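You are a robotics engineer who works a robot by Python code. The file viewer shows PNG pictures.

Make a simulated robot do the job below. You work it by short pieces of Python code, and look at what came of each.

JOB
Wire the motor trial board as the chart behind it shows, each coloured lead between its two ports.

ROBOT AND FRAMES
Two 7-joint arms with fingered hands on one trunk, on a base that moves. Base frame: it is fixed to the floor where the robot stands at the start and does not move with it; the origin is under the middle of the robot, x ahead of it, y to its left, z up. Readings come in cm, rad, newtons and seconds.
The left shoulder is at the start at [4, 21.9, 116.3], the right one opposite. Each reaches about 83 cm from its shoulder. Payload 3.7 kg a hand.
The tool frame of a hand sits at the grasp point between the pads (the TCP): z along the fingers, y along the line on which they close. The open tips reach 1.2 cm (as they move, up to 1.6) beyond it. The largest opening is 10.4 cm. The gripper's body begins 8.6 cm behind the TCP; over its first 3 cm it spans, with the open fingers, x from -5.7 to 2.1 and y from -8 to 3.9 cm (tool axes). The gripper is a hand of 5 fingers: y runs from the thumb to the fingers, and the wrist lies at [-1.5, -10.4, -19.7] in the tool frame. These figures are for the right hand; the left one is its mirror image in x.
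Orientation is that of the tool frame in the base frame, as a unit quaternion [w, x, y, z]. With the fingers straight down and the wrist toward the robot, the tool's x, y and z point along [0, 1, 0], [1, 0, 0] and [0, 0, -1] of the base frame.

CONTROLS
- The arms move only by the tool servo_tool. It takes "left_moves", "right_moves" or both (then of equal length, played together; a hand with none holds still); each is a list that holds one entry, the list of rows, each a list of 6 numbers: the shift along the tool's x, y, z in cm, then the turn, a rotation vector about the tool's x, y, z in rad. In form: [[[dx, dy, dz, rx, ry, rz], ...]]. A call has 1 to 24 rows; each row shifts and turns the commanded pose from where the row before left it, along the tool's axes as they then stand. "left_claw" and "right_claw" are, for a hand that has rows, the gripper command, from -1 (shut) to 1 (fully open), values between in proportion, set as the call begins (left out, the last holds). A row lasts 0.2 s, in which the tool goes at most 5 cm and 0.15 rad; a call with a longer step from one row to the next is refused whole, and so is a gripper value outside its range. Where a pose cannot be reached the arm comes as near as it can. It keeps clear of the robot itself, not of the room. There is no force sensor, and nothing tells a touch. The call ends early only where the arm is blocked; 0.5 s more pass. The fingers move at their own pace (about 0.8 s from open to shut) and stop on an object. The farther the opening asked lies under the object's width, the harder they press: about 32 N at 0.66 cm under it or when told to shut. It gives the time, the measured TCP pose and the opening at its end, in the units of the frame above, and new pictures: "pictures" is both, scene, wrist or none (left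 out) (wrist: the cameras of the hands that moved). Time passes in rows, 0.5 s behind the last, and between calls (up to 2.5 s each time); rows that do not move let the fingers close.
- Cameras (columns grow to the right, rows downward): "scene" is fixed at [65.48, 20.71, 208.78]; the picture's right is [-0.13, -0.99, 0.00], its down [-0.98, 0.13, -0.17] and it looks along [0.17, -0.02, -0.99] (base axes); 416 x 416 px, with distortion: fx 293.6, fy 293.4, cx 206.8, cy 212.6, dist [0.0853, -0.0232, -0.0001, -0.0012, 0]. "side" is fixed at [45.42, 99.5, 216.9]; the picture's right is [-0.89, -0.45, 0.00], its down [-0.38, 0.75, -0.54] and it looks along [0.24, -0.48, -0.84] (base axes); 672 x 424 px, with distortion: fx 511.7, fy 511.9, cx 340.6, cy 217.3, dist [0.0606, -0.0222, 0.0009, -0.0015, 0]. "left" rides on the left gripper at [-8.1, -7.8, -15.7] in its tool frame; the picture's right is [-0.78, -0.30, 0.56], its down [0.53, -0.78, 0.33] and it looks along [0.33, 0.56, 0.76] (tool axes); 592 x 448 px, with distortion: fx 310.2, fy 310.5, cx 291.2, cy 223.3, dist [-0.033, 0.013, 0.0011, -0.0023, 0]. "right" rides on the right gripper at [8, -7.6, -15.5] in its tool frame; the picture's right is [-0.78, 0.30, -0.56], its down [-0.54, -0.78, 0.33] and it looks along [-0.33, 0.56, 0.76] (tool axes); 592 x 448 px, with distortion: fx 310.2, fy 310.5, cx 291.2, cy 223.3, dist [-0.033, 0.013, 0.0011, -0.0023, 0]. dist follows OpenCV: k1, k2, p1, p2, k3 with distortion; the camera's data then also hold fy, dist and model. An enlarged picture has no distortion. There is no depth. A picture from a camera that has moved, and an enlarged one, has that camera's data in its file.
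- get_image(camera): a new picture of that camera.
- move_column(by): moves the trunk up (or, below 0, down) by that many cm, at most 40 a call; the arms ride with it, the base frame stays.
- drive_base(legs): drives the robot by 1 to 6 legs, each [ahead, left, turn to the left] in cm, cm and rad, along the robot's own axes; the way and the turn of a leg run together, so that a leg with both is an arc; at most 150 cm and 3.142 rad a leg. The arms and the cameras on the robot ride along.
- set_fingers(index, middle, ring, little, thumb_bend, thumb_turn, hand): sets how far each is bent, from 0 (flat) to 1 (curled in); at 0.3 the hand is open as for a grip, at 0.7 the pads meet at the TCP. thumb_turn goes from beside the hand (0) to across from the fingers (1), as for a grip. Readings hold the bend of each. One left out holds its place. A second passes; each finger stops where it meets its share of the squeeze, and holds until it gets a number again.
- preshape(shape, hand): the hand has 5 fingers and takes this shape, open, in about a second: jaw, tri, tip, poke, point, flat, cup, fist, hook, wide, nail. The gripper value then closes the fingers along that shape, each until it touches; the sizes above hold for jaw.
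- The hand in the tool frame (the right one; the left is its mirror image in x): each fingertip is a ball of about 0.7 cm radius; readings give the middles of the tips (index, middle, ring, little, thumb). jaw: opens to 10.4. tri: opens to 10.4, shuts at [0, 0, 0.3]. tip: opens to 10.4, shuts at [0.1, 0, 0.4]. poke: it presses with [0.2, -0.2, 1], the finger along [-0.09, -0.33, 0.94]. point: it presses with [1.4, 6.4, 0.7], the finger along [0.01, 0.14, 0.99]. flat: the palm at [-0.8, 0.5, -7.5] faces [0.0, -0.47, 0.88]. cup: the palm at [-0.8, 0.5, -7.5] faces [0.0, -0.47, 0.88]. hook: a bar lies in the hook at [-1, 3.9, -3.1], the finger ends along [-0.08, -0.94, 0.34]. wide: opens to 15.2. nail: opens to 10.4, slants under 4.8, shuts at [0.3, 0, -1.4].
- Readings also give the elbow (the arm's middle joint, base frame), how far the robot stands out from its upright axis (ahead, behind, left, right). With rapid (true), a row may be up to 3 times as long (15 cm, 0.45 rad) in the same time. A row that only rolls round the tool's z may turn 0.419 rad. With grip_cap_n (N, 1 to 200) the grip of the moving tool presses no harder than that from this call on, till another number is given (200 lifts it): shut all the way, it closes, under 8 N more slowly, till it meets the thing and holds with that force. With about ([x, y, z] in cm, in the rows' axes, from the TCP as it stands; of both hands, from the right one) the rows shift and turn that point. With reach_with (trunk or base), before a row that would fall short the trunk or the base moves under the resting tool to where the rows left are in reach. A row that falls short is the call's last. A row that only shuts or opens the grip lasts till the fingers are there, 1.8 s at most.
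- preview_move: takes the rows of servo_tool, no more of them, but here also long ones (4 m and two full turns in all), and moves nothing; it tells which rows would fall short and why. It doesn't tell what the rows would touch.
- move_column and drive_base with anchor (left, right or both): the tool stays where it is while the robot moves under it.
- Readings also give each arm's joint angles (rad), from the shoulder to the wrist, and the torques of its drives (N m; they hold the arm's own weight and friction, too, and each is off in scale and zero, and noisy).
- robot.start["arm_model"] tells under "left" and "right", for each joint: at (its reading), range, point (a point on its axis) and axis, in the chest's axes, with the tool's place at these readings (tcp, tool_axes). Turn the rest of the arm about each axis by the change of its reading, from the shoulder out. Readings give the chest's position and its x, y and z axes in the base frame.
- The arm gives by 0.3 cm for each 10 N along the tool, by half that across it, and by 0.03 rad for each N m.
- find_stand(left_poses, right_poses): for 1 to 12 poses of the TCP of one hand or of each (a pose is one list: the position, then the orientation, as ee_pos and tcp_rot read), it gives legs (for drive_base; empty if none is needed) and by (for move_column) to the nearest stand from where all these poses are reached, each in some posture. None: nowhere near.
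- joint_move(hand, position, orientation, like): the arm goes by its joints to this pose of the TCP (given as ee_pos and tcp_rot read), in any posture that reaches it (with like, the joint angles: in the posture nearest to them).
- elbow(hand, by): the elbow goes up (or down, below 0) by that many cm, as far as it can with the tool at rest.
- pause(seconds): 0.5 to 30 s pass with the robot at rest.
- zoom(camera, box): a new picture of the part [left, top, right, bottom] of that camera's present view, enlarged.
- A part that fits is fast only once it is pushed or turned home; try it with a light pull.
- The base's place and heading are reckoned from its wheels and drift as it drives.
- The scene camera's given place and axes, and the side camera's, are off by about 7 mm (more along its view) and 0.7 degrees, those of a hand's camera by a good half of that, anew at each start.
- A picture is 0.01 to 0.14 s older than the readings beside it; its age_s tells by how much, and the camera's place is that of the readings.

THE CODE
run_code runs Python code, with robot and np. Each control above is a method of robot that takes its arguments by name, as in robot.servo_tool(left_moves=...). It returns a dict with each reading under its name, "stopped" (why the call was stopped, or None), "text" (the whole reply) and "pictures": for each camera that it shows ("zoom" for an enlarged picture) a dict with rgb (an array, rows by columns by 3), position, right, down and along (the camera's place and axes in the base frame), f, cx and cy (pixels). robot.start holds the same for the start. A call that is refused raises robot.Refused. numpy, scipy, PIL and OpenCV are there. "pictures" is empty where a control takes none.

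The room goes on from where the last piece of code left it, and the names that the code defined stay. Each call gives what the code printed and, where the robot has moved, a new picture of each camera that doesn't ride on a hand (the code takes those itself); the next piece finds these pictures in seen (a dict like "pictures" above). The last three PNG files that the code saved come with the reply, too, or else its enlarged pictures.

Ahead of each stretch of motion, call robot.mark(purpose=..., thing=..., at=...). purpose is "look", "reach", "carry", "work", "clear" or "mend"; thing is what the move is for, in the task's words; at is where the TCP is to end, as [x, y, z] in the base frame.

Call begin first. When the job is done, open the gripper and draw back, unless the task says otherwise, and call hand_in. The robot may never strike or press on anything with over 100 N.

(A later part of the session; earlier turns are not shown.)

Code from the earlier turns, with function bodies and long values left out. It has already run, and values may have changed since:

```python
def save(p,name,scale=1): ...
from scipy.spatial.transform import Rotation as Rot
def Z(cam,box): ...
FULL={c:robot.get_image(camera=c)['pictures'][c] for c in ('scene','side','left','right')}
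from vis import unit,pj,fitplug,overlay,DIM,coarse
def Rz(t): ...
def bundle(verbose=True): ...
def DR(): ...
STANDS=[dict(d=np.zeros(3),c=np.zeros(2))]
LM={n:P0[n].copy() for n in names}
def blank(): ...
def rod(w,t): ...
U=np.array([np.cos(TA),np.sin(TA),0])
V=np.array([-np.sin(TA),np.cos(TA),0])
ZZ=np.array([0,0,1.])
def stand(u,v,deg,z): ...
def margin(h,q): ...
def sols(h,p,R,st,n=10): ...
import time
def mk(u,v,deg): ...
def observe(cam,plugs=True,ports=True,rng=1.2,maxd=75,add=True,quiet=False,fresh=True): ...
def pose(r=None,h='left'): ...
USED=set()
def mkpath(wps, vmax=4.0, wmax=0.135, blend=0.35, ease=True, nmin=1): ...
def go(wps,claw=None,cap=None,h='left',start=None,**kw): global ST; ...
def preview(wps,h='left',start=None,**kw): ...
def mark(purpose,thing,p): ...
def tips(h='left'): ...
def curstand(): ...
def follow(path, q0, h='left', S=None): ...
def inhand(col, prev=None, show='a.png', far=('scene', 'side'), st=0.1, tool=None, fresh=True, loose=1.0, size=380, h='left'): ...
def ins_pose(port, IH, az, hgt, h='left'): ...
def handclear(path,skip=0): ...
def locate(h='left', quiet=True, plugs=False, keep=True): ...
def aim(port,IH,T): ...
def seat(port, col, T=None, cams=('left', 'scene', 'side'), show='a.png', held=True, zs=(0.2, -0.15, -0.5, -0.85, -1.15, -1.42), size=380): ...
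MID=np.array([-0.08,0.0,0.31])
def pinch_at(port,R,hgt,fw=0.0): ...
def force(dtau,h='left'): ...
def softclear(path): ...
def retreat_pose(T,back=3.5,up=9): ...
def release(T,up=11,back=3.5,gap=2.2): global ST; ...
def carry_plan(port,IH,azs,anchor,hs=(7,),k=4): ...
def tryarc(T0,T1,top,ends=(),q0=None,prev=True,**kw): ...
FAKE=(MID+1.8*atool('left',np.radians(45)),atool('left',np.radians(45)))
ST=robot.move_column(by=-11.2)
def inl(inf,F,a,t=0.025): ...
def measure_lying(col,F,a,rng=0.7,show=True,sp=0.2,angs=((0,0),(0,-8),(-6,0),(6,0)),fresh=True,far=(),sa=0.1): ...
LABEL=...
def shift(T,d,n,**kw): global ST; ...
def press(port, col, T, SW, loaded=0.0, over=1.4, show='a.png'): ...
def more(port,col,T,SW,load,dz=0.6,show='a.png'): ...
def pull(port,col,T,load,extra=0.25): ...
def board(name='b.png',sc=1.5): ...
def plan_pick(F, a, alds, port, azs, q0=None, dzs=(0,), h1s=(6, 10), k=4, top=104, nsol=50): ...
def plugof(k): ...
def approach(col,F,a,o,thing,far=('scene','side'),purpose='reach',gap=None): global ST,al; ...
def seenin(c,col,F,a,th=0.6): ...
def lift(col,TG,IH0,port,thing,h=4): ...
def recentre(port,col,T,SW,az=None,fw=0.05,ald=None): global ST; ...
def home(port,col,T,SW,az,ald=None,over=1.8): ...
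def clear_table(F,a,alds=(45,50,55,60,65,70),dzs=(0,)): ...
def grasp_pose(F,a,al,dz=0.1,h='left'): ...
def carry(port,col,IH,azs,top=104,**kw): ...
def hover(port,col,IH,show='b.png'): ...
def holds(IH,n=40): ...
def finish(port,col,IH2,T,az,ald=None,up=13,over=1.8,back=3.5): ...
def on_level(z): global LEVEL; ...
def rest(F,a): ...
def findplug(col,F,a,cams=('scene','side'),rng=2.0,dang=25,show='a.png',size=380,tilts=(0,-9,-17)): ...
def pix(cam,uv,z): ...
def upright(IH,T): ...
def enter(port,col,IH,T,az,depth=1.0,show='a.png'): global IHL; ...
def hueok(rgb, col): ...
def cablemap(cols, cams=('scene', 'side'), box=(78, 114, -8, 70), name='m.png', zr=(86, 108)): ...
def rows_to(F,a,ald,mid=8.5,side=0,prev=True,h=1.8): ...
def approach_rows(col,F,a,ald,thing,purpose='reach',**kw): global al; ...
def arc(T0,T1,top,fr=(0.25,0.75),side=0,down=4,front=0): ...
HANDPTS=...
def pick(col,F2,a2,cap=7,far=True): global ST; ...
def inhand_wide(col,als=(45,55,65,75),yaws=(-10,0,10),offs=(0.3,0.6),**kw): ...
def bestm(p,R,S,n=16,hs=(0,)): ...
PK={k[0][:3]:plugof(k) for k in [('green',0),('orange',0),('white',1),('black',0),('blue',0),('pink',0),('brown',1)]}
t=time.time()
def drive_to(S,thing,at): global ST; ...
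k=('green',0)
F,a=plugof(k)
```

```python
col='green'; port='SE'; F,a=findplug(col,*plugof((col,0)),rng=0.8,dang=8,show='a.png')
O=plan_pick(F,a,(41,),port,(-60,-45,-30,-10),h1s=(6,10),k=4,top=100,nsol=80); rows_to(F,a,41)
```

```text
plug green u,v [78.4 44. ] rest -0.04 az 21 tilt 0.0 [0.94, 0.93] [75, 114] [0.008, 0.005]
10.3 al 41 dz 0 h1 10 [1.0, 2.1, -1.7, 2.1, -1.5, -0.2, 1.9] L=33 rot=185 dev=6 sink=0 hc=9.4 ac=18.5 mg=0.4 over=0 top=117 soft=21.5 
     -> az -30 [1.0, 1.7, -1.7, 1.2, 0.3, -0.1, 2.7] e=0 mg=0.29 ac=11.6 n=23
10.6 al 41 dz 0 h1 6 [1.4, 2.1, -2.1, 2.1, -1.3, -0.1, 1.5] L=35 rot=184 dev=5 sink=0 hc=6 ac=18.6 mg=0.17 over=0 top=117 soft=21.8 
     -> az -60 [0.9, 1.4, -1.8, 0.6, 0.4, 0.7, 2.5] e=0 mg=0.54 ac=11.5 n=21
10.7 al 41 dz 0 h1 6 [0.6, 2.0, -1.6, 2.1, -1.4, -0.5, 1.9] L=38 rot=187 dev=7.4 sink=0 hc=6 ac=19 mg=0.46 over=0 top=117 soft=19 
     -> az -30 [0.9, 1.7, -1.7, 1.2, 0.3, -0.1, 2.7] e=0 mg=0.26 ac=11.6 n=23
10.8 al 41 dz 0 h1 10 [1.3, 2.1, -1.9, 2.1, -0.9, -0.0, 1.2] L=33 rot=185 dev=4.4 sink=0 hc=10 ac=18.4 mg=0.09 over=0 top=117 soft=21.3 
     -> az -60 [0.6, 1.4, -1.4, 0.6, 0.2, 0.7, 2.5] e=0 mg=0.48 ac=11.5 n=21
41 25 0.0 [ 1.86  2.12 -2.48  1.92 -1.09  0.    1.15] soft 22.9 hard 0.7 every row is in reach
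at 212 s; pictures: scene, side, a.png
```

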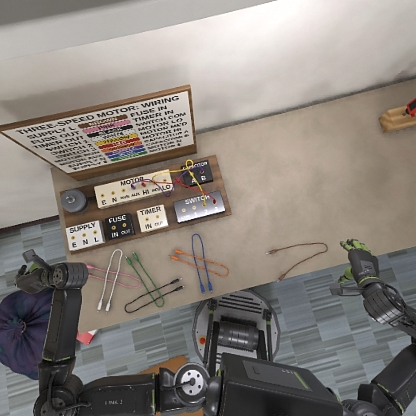

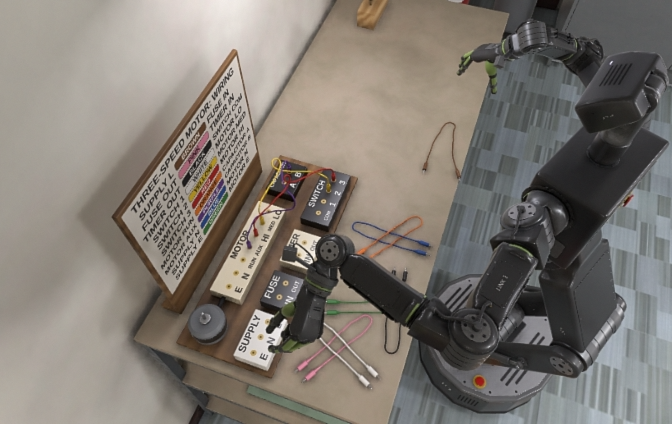

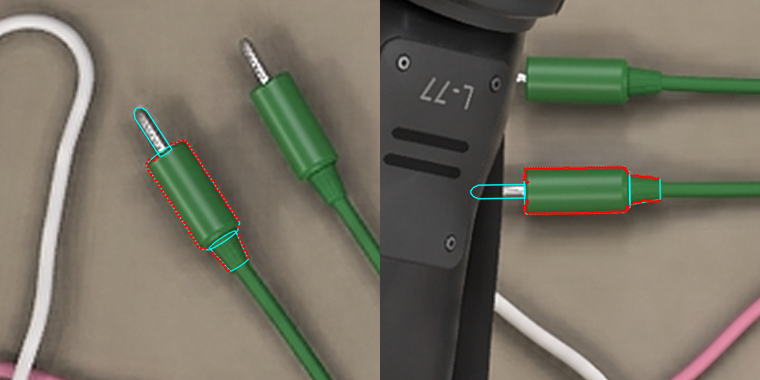

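```python
import inspect
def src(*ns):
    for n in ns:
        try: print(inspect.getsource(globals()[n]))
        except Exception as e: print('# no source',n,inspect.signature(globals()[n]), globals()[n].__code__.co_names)
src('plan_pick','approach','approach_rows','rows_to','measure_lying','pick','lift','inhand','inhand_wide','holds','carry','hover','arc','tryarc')
```

```text
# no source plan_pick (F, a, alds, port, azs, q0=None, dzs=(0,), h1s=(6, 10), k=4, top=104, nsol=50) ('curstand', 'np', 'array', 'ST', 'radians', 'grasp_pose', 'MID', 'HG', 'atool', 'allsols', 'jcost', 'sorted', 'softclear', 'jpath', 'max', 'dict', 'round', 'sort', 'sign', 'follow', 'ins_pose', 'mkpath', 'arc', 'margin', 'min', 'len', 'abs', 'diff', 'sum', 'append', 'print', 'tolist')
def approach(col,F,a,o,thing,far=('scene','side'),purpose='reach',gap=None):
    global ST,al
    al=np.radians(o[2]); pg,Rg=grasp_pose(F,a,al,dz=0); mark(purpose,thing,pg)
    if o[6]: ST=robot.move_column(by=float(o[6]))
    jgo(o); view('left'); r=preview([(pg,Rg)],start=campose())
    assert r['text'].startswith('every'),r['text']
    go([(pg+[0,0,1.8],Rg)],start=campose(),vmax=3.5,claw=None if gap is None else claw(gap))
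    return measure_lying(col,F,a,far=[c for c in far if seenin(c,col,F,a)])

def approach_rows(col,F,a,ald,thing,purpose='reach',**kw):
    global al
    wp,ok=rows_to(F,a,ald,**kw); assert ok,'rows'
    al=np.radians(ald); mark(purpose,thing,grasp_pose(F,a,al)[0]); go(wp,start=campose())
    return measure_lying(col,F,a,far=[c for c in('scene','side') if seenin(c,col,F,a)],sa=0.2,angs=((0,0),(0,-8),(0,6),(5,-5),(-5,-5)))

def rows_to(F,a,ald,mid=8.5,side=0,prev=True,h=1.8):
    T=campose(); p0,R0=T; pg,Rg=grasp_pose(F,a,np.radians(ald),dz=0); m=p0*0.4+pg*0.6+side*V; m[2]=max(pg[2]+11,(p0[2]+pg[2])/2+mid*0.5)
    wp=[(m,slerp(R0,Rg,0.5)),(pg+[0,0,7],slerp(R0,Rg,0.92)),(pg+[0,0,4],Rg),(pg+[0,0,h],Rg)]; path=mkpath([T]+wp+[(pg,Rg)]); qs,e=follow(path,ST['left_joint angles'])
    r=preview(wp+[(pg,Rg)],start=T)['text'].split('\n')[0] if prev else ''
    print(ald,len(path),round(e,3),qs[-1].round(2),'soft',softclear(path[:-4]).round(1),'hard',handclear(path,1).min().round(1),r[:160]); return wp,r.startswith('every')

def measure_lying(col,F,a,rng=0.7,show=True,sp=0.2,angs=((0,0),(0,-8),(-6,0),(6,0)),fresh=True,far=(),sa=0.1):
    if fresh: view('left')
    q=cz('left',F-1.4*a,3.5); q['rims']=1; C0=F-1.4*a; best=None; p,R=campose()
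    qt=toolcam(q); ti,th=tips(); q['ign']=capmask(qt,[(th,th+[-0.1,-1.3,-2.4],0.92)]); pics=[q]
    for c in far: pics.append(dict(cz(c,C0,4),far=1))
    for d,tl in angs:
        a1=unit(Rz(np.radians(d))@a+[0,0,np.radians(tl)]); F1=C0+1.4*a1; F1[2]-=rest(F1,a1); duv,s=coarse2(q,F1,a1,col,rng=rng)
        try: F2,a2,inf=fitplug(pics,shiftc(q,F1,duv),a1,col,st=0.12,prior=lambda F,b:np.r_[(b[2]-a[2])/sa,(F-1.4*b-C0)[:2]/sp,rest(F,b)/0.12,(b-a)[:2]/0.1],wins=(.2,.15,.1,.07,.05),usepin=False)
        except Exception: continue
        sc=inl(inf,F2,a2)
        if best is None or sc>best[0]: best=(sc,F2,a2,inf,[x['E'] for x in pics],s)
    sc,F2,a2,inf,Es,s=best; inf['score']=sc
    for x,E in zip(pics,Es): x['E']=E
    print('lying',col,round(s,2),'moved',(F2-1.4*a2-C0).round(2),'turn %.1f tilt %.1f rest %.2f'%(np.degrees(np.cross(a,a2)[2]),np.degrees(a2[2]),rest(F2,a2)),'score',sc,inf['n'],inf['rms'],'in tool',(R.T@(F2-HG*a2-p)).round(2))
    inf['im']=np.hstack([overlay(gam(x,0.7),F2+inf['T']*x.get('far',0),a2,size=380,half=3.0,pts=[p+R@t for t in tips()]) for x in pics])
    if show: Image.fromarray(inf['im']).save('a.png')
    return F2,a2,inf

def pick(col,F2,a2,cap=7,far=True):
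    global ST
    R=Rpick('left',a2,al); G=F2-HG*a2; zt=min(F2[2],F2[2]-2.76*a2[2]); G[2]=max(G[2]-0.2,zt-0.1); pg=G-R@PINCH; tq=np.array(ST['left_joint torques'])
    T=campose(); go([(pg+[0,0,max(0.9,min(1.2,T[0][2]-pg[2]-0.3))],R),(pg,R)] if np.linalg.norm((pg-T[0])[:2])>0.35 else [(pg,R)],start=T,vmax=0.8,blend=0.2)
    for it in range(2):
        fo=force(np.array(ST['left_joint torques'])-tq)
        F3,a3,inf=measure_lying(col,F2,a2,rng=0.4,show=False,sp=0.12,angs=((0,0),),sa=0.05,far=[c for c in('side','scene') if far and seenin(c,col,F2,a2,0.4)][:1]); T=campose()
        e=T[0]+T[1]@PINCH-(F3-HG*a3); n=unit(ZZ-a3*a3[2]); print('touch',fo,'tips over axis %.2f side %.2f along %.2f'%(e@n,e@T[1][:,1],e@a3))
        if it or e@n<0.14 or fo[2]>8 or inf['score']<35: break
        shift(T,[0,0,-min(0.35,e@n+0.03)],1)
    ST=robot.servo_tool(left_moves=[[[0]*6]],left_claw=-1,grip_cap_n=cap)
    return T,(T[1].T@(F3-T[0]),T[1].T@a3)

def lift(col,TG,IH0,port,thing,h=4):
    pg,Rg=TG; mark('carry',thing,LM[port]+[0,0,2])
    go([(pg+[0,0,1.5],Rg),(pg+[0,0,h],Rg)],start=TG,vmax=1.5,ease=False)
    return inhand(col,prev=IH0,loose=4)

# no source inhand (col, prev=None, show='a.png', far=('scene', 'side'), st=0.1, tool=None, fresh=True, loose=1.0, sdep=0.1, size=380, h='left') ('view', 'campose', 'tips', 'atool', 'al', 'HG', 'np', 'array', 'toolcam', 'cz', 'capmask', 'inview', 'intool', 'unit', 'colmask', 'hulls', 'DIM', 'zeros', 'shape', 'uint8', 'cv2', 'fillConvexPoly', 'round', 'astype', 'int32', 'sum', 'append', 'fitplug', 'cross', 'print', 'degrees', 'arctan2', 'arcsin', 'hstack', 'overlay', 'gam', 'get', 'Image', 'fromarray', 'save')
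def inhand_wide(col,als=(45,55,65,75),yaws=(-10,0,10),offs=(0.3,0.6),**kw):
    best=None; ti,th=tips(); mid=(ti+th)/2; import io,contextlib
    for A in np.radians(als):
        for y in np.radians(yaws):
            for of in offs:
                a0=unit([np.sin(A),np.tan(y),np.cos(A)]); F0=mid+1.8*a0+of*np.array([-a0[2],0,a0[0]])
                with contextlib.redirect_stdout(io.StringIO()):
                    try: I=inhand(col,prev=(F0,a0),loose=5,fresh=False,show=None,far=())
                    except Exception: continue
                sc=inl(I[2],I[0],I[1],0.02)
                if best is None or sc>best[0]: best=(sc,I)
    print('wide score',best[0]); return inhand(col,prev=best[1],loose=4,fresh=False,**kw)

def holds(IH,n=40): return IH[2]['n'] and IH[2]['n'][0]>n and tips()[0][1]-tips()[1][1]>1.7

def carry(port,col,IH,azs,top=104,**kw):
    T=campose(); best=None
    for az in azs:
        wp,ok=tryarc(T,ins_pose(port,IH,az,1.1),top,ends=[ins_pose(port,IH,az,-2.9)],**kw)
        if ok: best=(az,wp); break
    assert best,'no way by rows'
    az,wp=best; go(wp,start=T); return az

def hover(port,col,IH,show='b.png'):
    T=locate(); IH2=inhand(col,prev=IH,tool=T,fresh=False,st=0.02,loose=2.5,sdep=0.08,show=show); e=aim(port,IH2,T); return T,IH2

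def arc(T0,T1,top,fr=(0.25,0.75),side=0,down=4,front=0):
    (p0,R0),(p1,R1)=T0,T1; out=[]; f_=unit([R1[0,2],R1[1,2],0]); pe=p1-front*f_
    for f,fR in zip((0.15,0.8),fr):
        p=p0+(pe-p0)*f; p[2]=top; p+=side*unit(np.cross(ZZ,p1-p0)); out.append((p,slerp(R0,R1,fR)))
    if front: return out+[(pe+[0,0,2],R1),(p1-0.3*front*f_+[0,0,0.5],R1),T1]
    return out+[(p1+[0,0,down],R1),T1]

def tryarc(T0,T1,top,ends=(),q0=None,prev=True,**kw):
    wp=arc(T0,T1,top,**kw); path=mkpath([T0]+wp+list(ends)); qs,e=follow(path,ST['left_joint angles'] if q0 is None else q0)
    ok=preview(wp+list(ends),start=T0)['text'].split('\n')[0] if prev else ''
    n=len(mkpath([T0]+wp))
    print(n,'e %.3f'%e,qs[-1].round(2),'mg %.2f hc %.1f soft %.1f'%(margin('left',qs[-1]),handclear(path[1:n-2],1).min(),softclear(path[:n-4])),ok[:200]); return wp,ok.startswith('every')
at 212 s; pictures: none, as the robot has not moved
```

```python
save(robot.get_image(camera='scene')['pictures']['scene'],'a.png',2.2)
board('b.png',1.6)
save(robot.get_image(camera='left')['pictures']['left'],'c.png',1.5)
print(O[0]); print(O[1]); print(ST['left_joint angles'], pose())
```

```text
(np.float64(10.287029179041458), {'L': 33, 'rot': 185, 'dev': np.float64(6.0), 'sink': np.float64(0.0), 'hc': np.float64(9.4), 'ac': np.float64(18.5), 'mg': np.float64(0.4), 'over': 0, 'top': 117, 'soft': np.float64(21.5)}, 41, array([ 0.981,  2.095, -1.723,  2.114, -1.471, -0.168,  1.878]), (array([70.657, 52.213, 96.835]), array([[ 0.58 ,  0.466,  0.668],
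       [ 0.306, -0.885,  0.352],
       [ 0.755,  0.   , -0.656]])), (np.float64(4.331135578882543), {'e': np.float64(0.0), 'mg': np.float64(0.29), 'ac': np.float64(11.6), 'n': 23}, -30, array([ 0.977,  1.659, -1.724,  1.217,  0.301, -0.147,  2.711])), 0, 10)
(np.float64(10.616298299430774), {'L': 35, 'rot': 184, 'dev': np.float64(5.0), 'sink': np.float64(0.0), 'hc': np.float64(6.0), 'ac': np.float64(18.6), 'mg': np.float64(0.17), 'over': 0, 'top': 117, 'soft': np.float64(21.8)}, 41, array([ 1.389,  2.072, -2.067,  2.051, -1.292, -0.073,  1.546]), (array([70.657, 52.213, 92.835]), array([[ 0.58 ,  0.466,  0.668],
       [ 0.306, -0.885,  0.352],
       [ 0.755,  0.   , -0.656]])), (np.float64(3.938872770409762), {'e': np.float64(0.0), 'mg': np.float64(0.54), 'ac': np.float64(11.5), 'n': 21}, -60, array([ 0.877,  1.448, -1.786,  0.58 ,  0.367,  0.707,  2.467])), 0, 6)
[1.002, 1.862, -0.935, 1.721, -2.384, 1.702, -0.51] (array([ 73.655,  73.725, 116.8  ]), array([[-0.55 , -0.612,  0.569],
       [-0.429,  0.791,  0.436],
       [-0.717, -0.005, -0.697]]))
at 212 s; pictures: a.png, b.png, c.png
```

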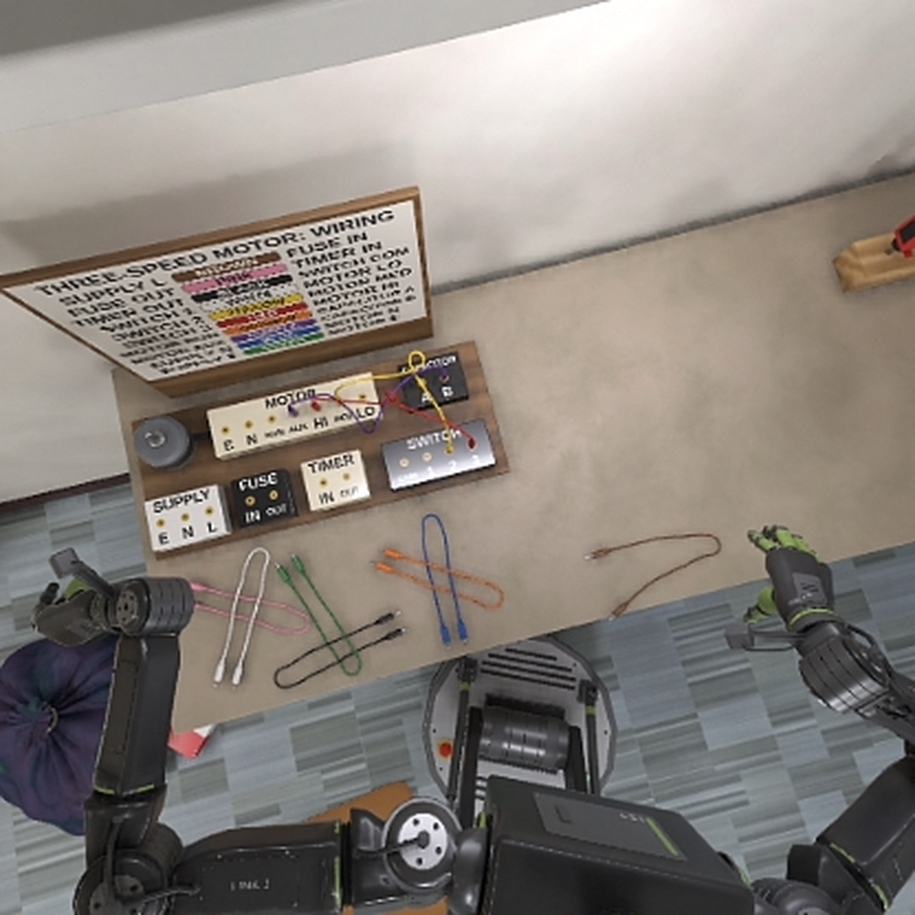

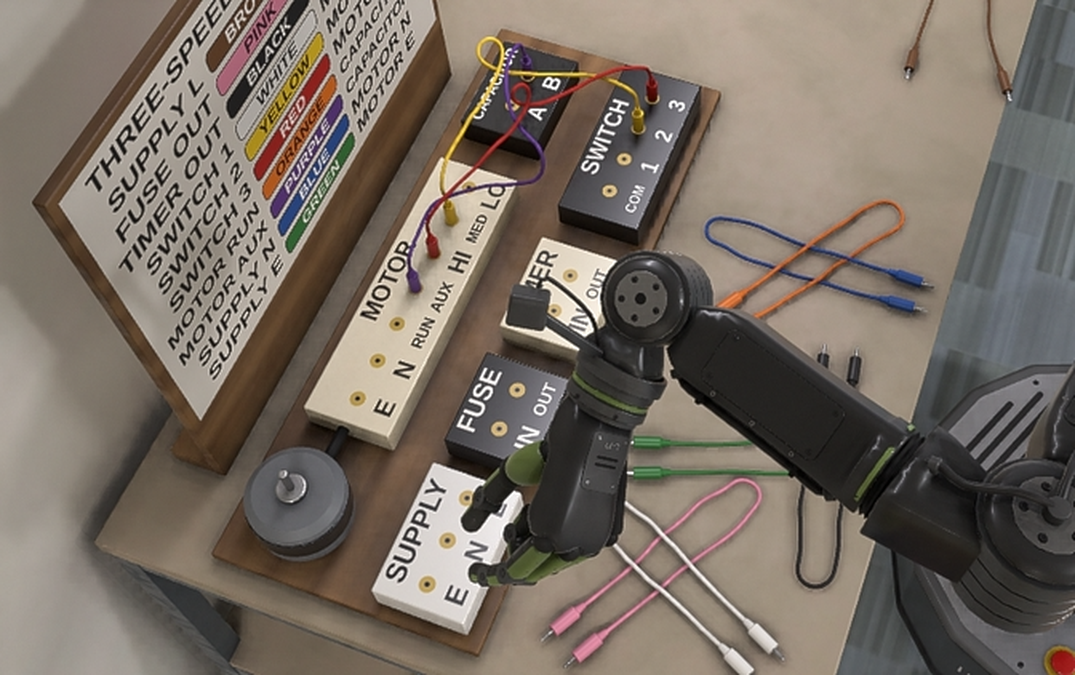

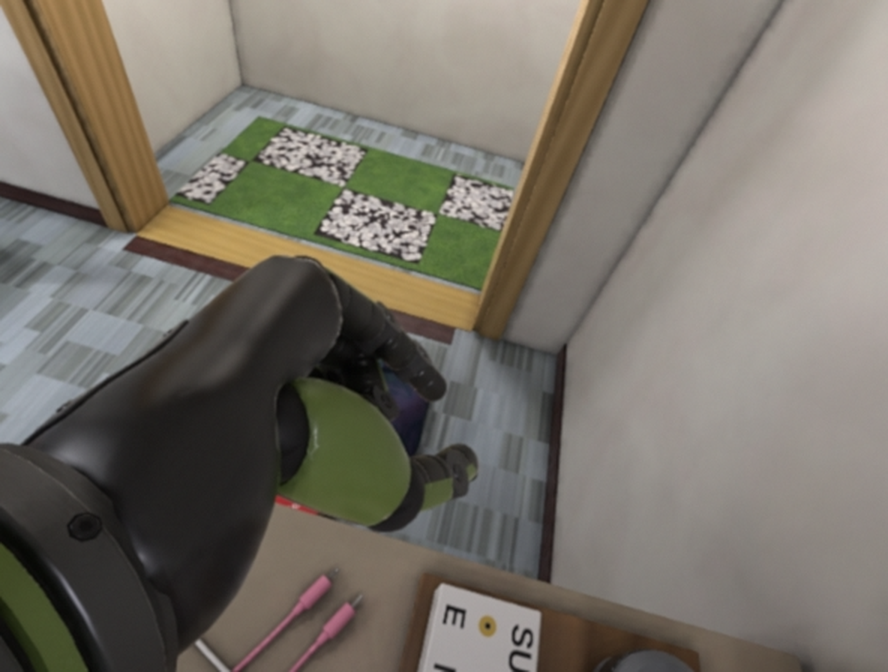

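```python
q=Z('scene',[105,235,205,325]); save(q,'c.png',1.0)
USED.update({('green',0),('green',1)}); LEVEL=None
F2,a2,inf=approach(col,F,a,O[0],'green lead, first plug')
```

```text
jgo off [0.06 0.02 0.03] q [0.98, 2.1, -1.71, 2.11, -1.54, -0.17, 1.96] gap 2.27 t 215.5
go 4 rows; off [-0.2  -0.11  0.13] [ 0.   0.1 -0.1] gap 2.27 q [0.95, 1.9, -1.93, 1.98, -1.44, -0.41, 1.79]
lying green 0.83 moved [-0.01 -0.01  0.1 ] turn 0.0 tilt 0.3 rest 0.05 score 180 [112, 94] [0.008, 0.012] in tool [-1.23  0.01  1.79]
at 217 s; pictures: scene, side, c.png, a.png
```

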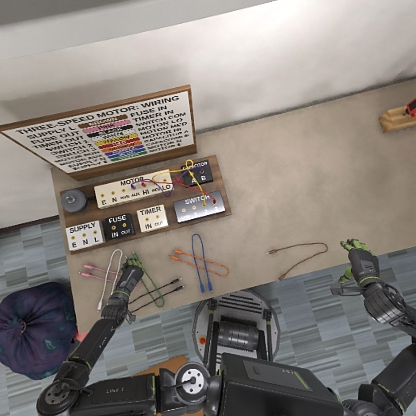

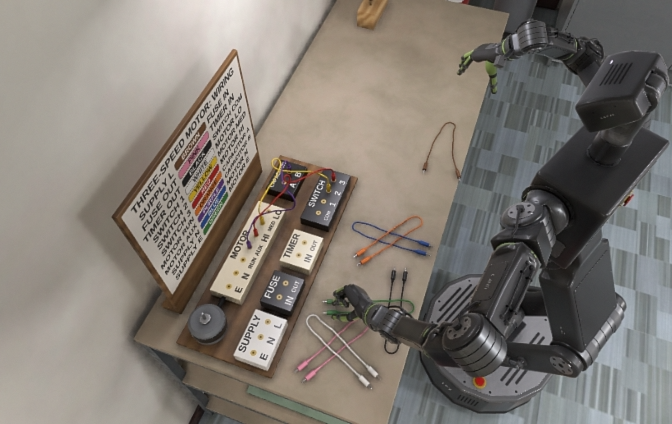

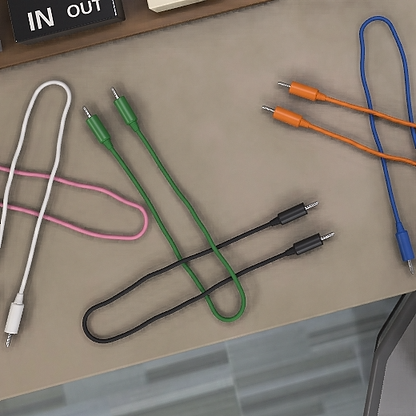

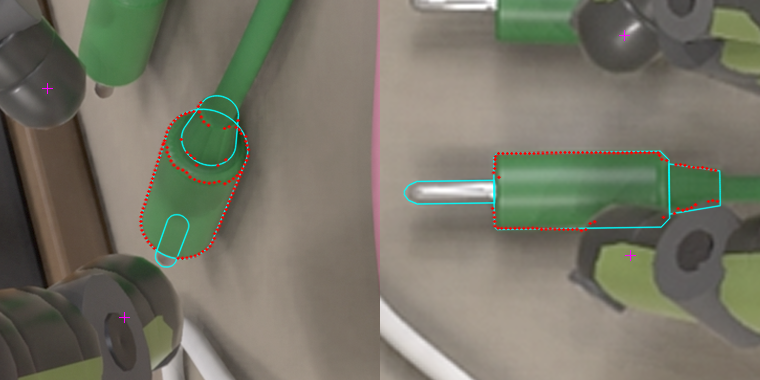

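```python
TG,IH0=pick(col,F2,a2,cap=7); IH=lift(col,TG,IH0,port,'green lead, first plug to SUPPLY E',h=4); print(holds(IH))
```

```text
go 4 rows; off [0.12 0.21 0.32] [-0.1 -0.5 -0.1] gap 2.24 q [0.94, 1.84, -1.97, 1.92, -1.46, -0.48, 1.82]
lying green 0.84 moved [ 0.02 -0.08  0.17] turn 0.0 tilt 0.3 rest 0.22 score 167 [104, 114] [0.014, 0.015] in tool [-0.21  0.07  0.26]
touch [-0.2  1.6  5.4] tips over axis 0.08 side -0.07 along 0.18
go 3 rows; off [ 0.09  0.08 -0.33] [-0.2  0.3 -0. ] gap 0.74 q [0.94, 1.94, -1.87, 2.0, -1.47, -0.36, 1.83]
inhand al 44.3 yaw -1.8 h 1.58 off -0.18 y -0.04 tip [1.95 0.   2.58] T [-0.01 -0.04  0.01] ['left', 'side'] [89, 79] [0.008, 0.014] [0.05 0.06 0.08 0.01 0.02]
True
at 220 s; pictures: scene, side, a.png
```

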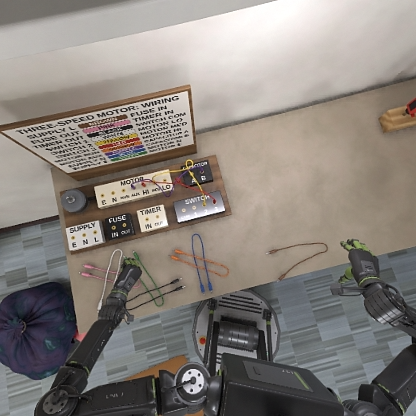

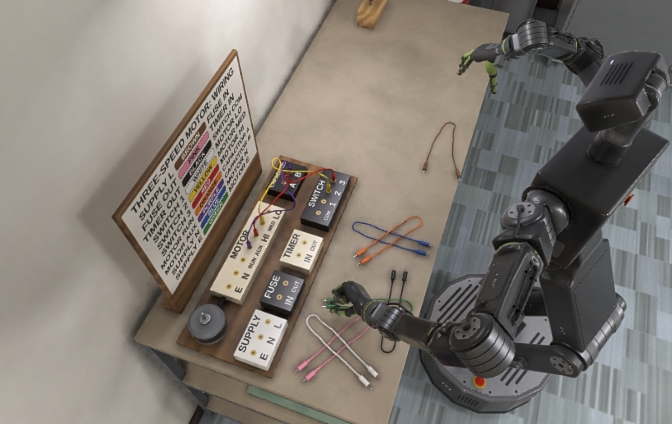

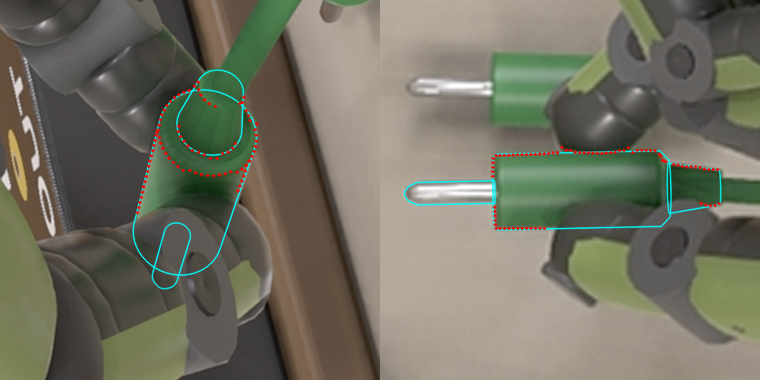

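```python
az=carry(port,col,IH,(-30,-45,-15),top=99); T,IH2=hover(port,col,IH)
```

```text
21 e 0.000 [ 1.79  1.7  -2.46  1.21 -0.02 -0.16  2.93] mg 0.07 hc 7.2 soft 99.0 every row is in reach
go 21 rows; off [0.05 0.04 0.15] [-0.   0.1 -0.1] gap 0.63 q [1.0, 1.75, -1.67, 1.32, 0.2, -0.17, 2.79]
Traceback (most recent call last):
  File "code115", line 2, in <module>
    az=carry(port,col,IH,(-30,-45,-15),top=99); T,IH2=hover(port,col,IH)
                                                      ~~~~~^^^^^^^^^^^^^
  File "code80", line 10, in hover
    T=locate(); IH2=inhand(col,prev=IH,tool=T,fresh=False,st=0.02,loose=2.5,sdep=0.08,show=show); e=aim(port,IH2,T); return T,IH2
KeyError: 'save'
at 225 s; pictures: scene, side
```

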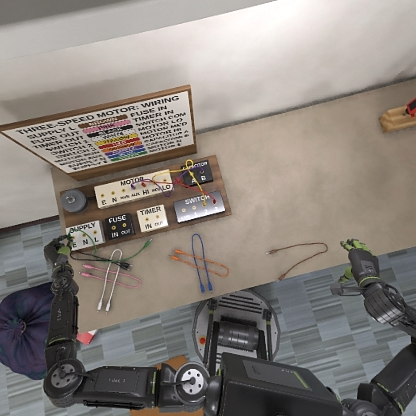

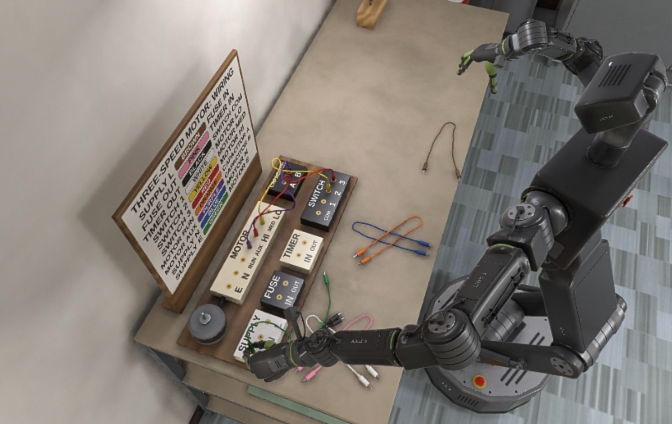

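```python
print(list(LABEL.keys())); print([k for k in LM.keys()])
names=[k for k in LM.keys() if isinstance(k,str) and k in LABEL]
print(names,len(names))
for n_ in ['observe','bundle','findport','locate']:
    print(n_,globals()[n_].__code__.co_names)
save(Z('scene',[40,200,200,330]),'a.png',1.8); save(Z('side',[220,255,420,405]),'c.png',1.5)
T,IH2=hover(port,col,IH)
```

```text
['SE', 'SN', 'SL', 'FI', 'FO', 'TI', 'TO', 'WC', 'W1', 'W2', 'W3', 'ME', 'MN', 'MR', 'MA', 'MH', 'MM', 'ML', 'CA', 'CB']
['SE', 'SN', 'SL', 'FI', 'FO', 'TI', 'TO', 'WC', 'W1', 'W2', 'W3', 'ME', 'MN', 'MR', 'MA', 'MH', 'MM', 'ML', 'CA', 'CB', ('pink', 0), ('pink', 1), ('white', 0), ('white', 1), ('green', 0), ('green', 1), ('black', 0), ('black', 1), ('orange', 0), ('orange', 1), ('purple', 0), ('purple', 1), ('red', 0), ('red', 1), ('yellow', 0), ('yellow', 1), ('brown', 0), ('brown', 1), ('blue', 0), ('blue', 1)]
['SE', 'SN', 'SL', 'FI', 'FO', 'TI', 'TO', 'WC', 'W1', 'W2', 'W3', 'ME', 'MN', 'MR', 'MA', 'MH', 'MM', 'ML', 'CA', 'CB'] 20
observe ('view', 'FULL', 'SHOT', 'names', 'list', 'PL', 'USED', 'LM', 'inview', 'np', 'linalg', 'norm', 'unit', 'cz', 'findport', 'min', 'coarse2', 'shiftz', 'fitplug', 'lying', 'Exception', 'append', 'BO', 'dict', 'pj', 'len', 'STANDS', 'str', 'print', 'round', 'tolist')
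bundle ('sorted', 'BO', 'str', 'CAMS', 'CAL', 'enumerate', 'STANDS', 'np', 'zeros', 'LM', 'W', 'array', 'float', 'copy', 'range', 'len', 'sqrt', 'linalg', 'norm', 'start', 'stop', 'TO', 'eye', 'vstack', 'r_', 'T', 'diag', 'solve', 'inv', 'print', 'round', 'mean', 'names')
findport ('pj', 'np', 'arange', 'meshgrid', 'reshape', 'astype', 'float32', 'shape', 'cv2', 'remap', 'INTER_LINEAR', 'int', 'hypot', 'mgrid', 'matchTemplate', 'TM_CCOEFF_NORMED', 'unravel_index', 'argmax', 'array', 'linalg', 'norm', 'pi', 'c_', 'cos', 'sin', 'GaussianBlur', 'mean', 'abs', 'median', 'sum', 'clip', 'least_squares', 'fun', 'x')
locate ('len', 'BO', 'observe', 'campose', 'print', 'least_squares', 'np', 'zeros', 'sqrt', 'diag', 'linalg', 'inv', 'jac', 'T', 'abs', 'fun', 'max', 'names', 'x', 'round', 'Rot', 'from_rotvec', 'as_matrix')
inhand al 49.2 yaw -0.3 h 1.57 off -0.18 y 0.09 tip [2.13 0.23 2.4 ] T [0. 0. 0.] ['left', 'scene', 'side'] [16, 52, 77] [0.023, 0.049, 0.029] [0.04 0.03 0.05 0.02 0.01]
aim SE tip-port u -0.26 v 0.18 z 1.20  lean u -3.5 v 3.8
at 225 s; pictures: a.png, c.png, b.png
```

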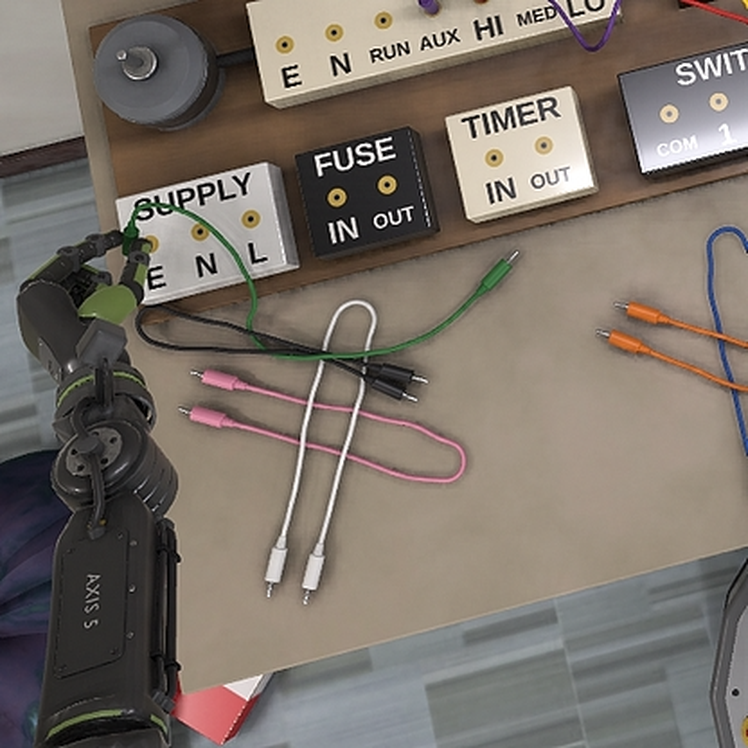

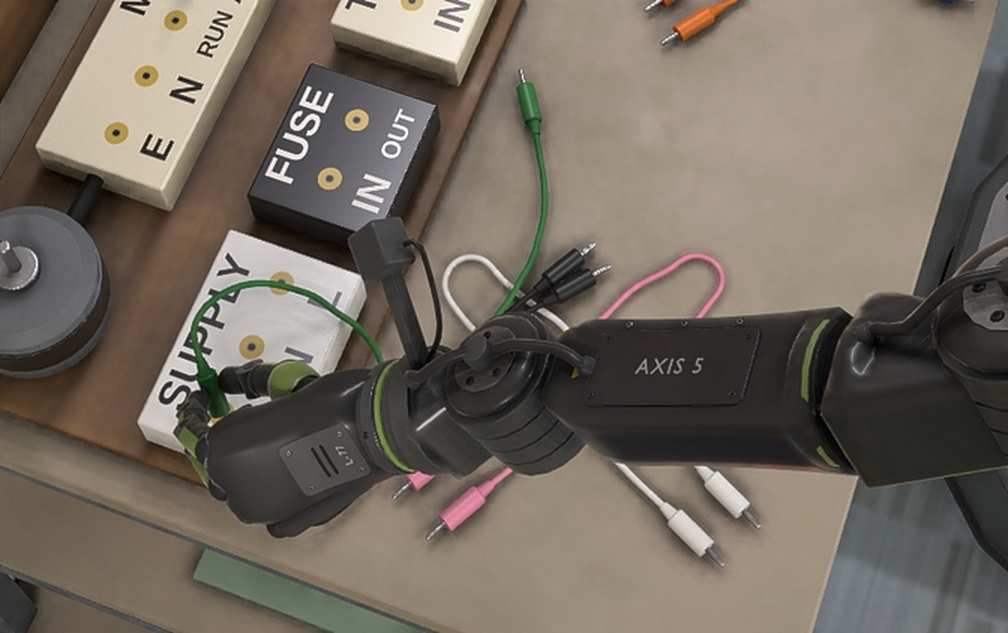

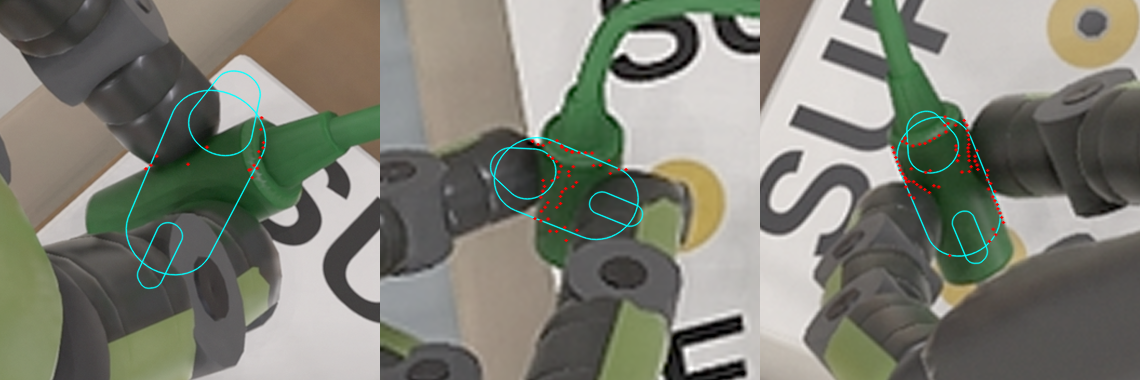

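```python
IH3=inhand_wide(col,als=(75,85,95,105,115),yaws=(-10,0,10),offs=(0,0.3),tool=T,show='b.png'); aim(port,IH3,T)
save(robot.get_image(camera='left')['pictures']['left'],'c.png',1.5)
save(Z('scene',[50,225,110,285]),'a.png',1.8)
print(tips(), T[1].round(2))
```

```text
wide score 68
inhand al 83.7 yaw 9.0 h 1.68 off -0.54 y 0.02 tip [2.96 0.65 1.18] T [ 0.01  0.02 -0.04] ['left', 'scene', 'side'] [73, 80, 65] [0.006, 0.016, 0.014] [0.04 0.04 0.08 0.01 0.01]
aim SE tip-port u -1.30 v 1.27 z 1.51  lean u -25.9 v 27.0
(array([-0.06,  1.17,  0.34]), array([ 0.03, -1.07,  0.28])) [[-0.65  0.39  0.65]
 [ 0.3   0.92 -0.25]
 [-0.7   0.03 -0.72]]
at 225 s; pictures: b.png, c.png, a.png
```

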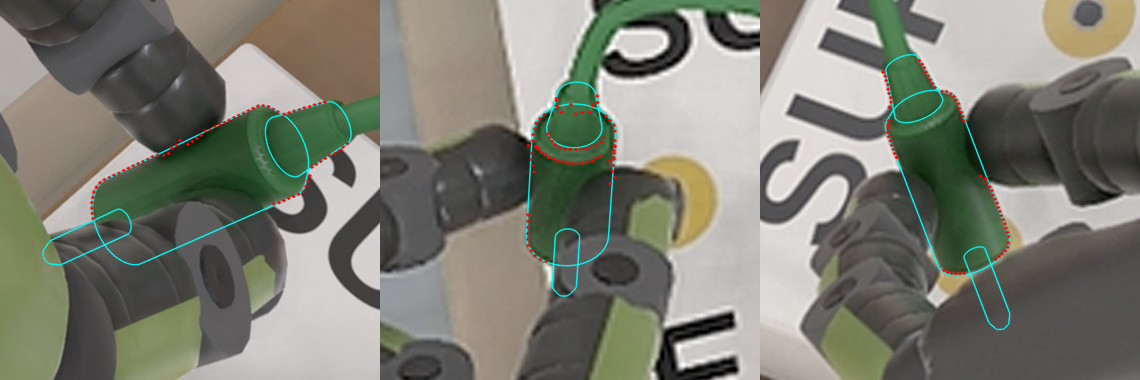

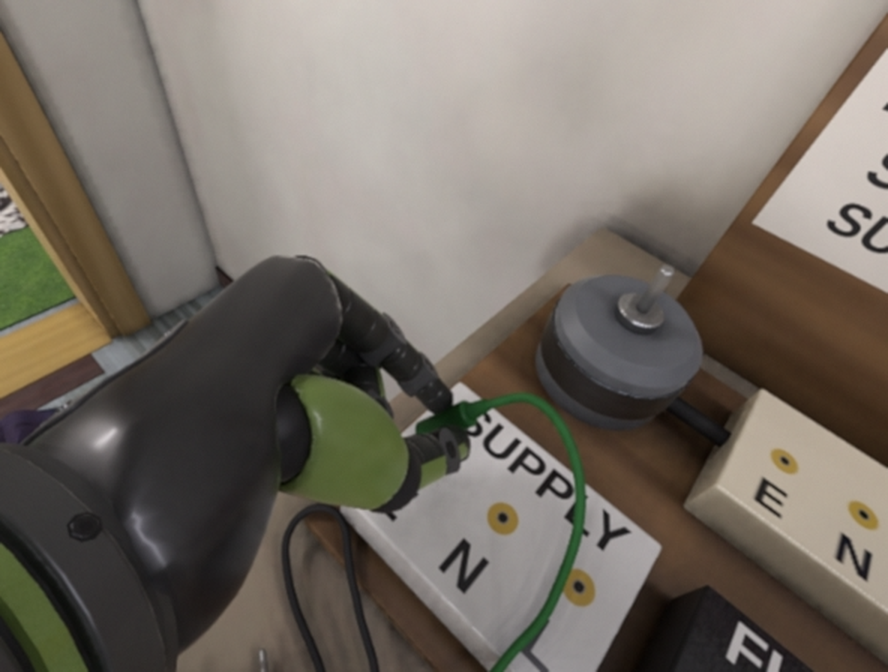

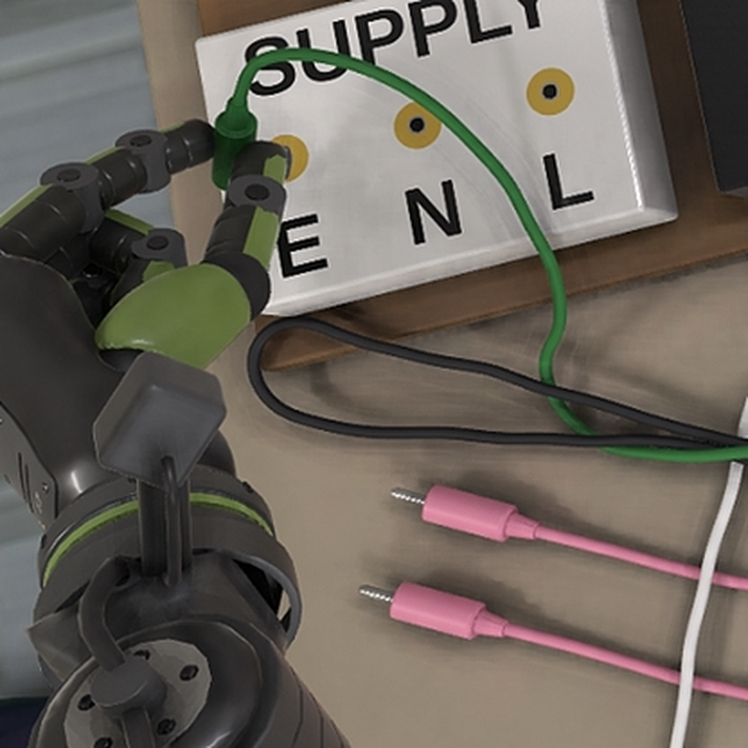

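```python
print(HANDPTS.round(1)); 
def tilted(IH,d):
    # pretend that the plug has swivelled back by d degrees about the pinch line; the tip is kept
    F,a=IH[0],IH[1]; tip=F+DIM['Lp']*a; b=rod(np.array([0,1.,0]),-np.radians(d))@a if False else Rot.from_rotvec([0,-np.radians(d),0]).as_matrix()@a
    return (tip-DIM['Lp']*b,b)
for d in (0,10,18):
    I=tilted(IH3,d)
    for az_ in (-15,-30,-45,-60,-75):
        P=[ins_pose(port,I,az_,h) for h in (1.0,-1.0)]
        path=mkpath([T]+P); qs,e=follow(path,ST['left_joint angles'])
        print(d,az_,'clear',handclear(P,0).round(1),'e %.3f'%e,qs[-1].round(2),'mg %.2f'%margin('left',qs[-1]),len(path))
```

```text
[[  0.    0.    0.4   0.7]
 [ -8.6  -8.5 -17.    2. ]
 [  4.2   2.5  -4.2   1. ]
 [  4.6   2.   -8.    1.3]
 [  4.5  -4.  -12.    1.6]
 [ -1.2   3.3  -7.    1.3]
 [ -1.   -4.   -6.    1.8]
 [  1.5 -10.4 -19.7   6. ]
 [ -0.2   3.4  -3.6   0.9]
 [  1.    2.5  -2.5   1.1]
 [ -0.1   2.6  -1.3   0.8]
 [ -0.1  -2.8  -1.8   1. ]
 [ -0.5   3.4  -5.3   1. ]
 [ -1.    0.   -9.    1.5]
 [  2.6   2.5  -3.3   1. ]]
0 -15 clear [-0.4 -1. ] e 0.000 [ 2.81  2.45 -2.46  1.25  0.02 -0.1   2.37] mg 0.11 8
0 -30 clear [-0.9 -1. ] e 0.019 [ 2.76  2.28 -2.54  1.   -0.42  0.31  2.94] mg 0.03 7
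0 -45 clear [-0.9 -1. ] e 0.000 [ 0.65  1.26 -2.27  0.47  1.76  1.11  2.49] mg 0.30 7
0 -60 clear [-1.1 -1.3] e 0.370 [ 0.4   1.08 -2.51  0.06  2.08  1.4   2.8 ] mg 0.03 8
0 -75 clear [-1.1 -1.3] e 0.520 [ 0.39  1.09 -2.49  0.06  2.04  1.6   2.82] mg 0.03 10
10 -15 clear [ 0.2 -0.7] e 0.000 [ 2.68  2.3  -2.53  1.3   0.19 -0.26  2.32] mg 0.04 7
10 -30 clear [ 0. -1.] e 0.090 [ 2.48  2.17 -2.54  1.17 -0.32  0.15  2.97] mg 0.03 6
10 -45 clear [ 0. -1.] e 0.000 [ 0.94  1.38 -2.35  0.65  1.49  0.94  2.4 ] mg 0.21 6
10 -60 clear [ 0.  -1.3] e 0.259 [ 0.94  1.3  -2.54  0.56  1.45  1.3   2.49] mg 0.03 7
10 -75 clear [ 0.  -1.3] e 0.692 [ 0.51  1.12 -2.51  0.06  1.8   1.56  2.73] mg 0.03 9
18 -15 clear [ 0.8 -0.6] e 0.069 [ 2.16  1.94 -2.54  1.38  0.06 -0.34  2.97] mg 0.03 6
18 -30 clear [ 0.8 -1. ] e 0.000 [ 1.59  1.64 -2.48  1.11  1.58  0.38  1.82] mg 0.08 5
18 -45 clear [ 0.8 -1. ] e 0.000 [ 1.17  1.46 -2.39  0.74  1.2   0.77  2.4 ] mg 0.17 6
18 -60 clear [ 0.8 -1. ] e 0.630 [ 0.52  1.12 -2.54  0.06  1.64  1.28  2.77] mg 0.03 7
18 -75 clear [ 0.8 -1. ] e 0.548 [ 1.1   1.35 -2.54  0.56  1.32  1.36  2.42] mg 0.03 8
at 225 s; pictures: none, as the robot has not moved
```

```python
print(DIM)
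RP=0.19
def balle(port,IH,T):
    a=T[1]@IH[1]; c=T[0]+T[1]@IH[0]+(DIM['Lp']-RP)*a; e=c-LM[port]
    print('ball-port u %.2f v %.2f z %.2f lean %.1f'%(e@U,e@V,e[2],np.degrees(np.arccos(-a[2])))); return e,a
def alpha(IH): return np.degrees(np.arctan2(abs(IH[1][0]),IH[1][2]))
for azz in (-30,-40,-20):
    I=tilted(IH3,alpha(IH3)-63); P=ins_pose(port,I,azz,0.4); P2=ins_pose(port,I,azz,-1.0)
    r=preview([P,P2],start=T)['text'].split('\n')[0]; print(azz,r,len(mkpath([T,P])))
    if r.startswith('every'): break
assert r.startswith('every')
az=azz
mark('mend','green lead, first plug: set the swivelled plug into SUPPLY E',P[0])
P=(P[0]+(LM[port]+[0,0,0.55]-(P[0]+P[1]@(IH3[0]+(DIM['Lp']-RP)*IH3[1]))),P[1])
go([P],start=T,vmax=1.5,ease=False)
T=locate(keep=False); IH4=inhand(col,prev=IH3,tool=T,fresh=False,st=0.02,loose=3,sdep=0.08,show='b.png'); e,a_=balle(port,IH4,T)
```

```text
{'rb': 0.589, 'Lb': 2.76, 'Lp': 1.42, 'rp': 0.175, 'r1': 0.39, 'r2': 0.27, 'Lc': 0.8, 'ch': 0.135}
-30 every row is in reach 4
go 3 rows; off [0.09 0.23 0.13] [-0.1 -0.2  0.4] gap 0.63 q [1.66, 1.72, -2.39, 1.15, 1.39, 0.22, 1.86]
inhand al 84.1 yaw 9.1 h 1.68 off -0.54 y 0.04 tip [2.97 0.67 1.16] T [ 0.01 -0.01  0.  ] ['left', 'scene', 'side'] [69, 73, 102] [0.005, 0.021, 0.018] [0.02 0.02 0.04 0.01 0.01]
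ball-port u 0.05 v 0.08 z 0.63 lean 20.6
at 228 s; pictures: scene, side, b.png
```

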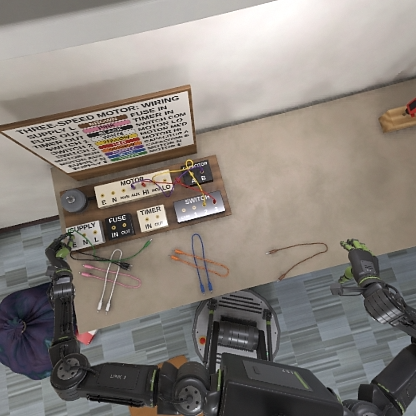

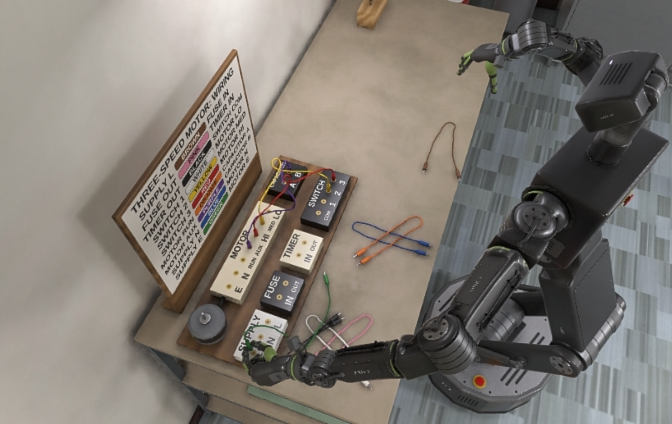

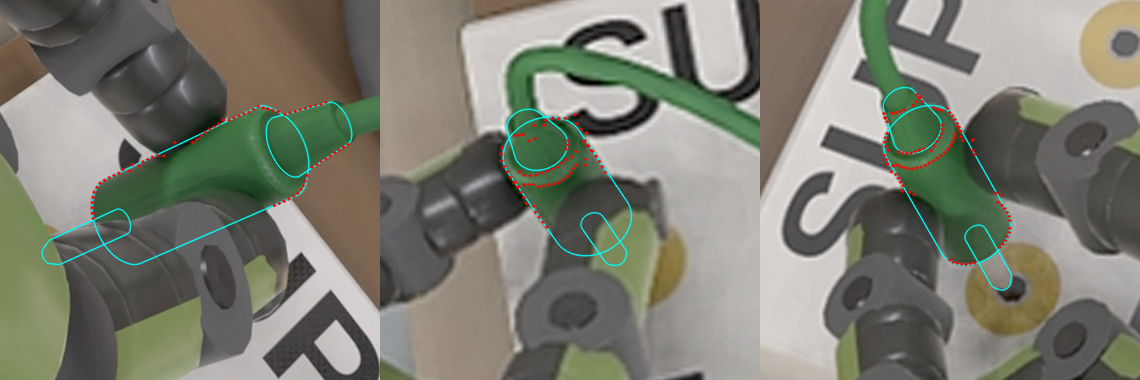

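```python
def pivot_in(port,col,IH,T,show='a.png',zs=(0.0,-0.28,-0.55)):
    e,a=balle(port,IH,T); X=LM[port]; L=1.7+DIM['Lp']-RP; G0=X+e-L*a; wp=[]
    for f,z in zip((0.0,0.55,1.05),zs):
        b=unit(a*(1-f)-ZZ*f); wp.append((T[0]+(X+[0,0,z]-L*b-G0),T[1]))
    wp=[(T[0]+np.r_[-e[:2],0.25-e[2]],T[1])]+wp if e[2]>0.4 else wp
    mark('work',col+' lead into '+LABEL[port],wp[-1][0]); tq=np.array(ST['left_joint torques'])
    go(wp,start=T,vmax=0.35,blend=0.1,ease=False); fo=force(np.array(ST['left_joint torques'])-tq)
    T=locate(keep=False); SW=seat(port,col,T,zs=(0.05,-0.35,-0.7),show=show); print('force',fo); return T,SW
T,SW=pivot_in(port,col,IH4,T)
e=T[0]+T[1]@MID-(SW[0]-1.8*SW[1]); f=unit([T[1][0,2],T[1][1,2],0]); print('pinch rel plug: fw %.2f side %.2f up %.2f'%(e@f,e@np.cross(ZZ,f),e[2]))
```

```text
ball-port u 0.05 v 0.08 z 0.63 lean 20.6
go 6 rows; off [ 0.02  0.12 -0.  ] [-0.1  0.2  0.1] gap 0.1 q [1.46, 1.69, -2.31, 1.14, 1.49, 0.31, 1.84]
seat SE green gap 1.47 tip u 0.00 v 0.00 lean u 0.0 v 0.0 score 0 [] [] sd 3.33
force [ 7.7  0.6 -4. ]
pinch rel plug: fw -0.58 side -0.22 up -0.73
at 229 s; pictures: scene, side, a.png
```

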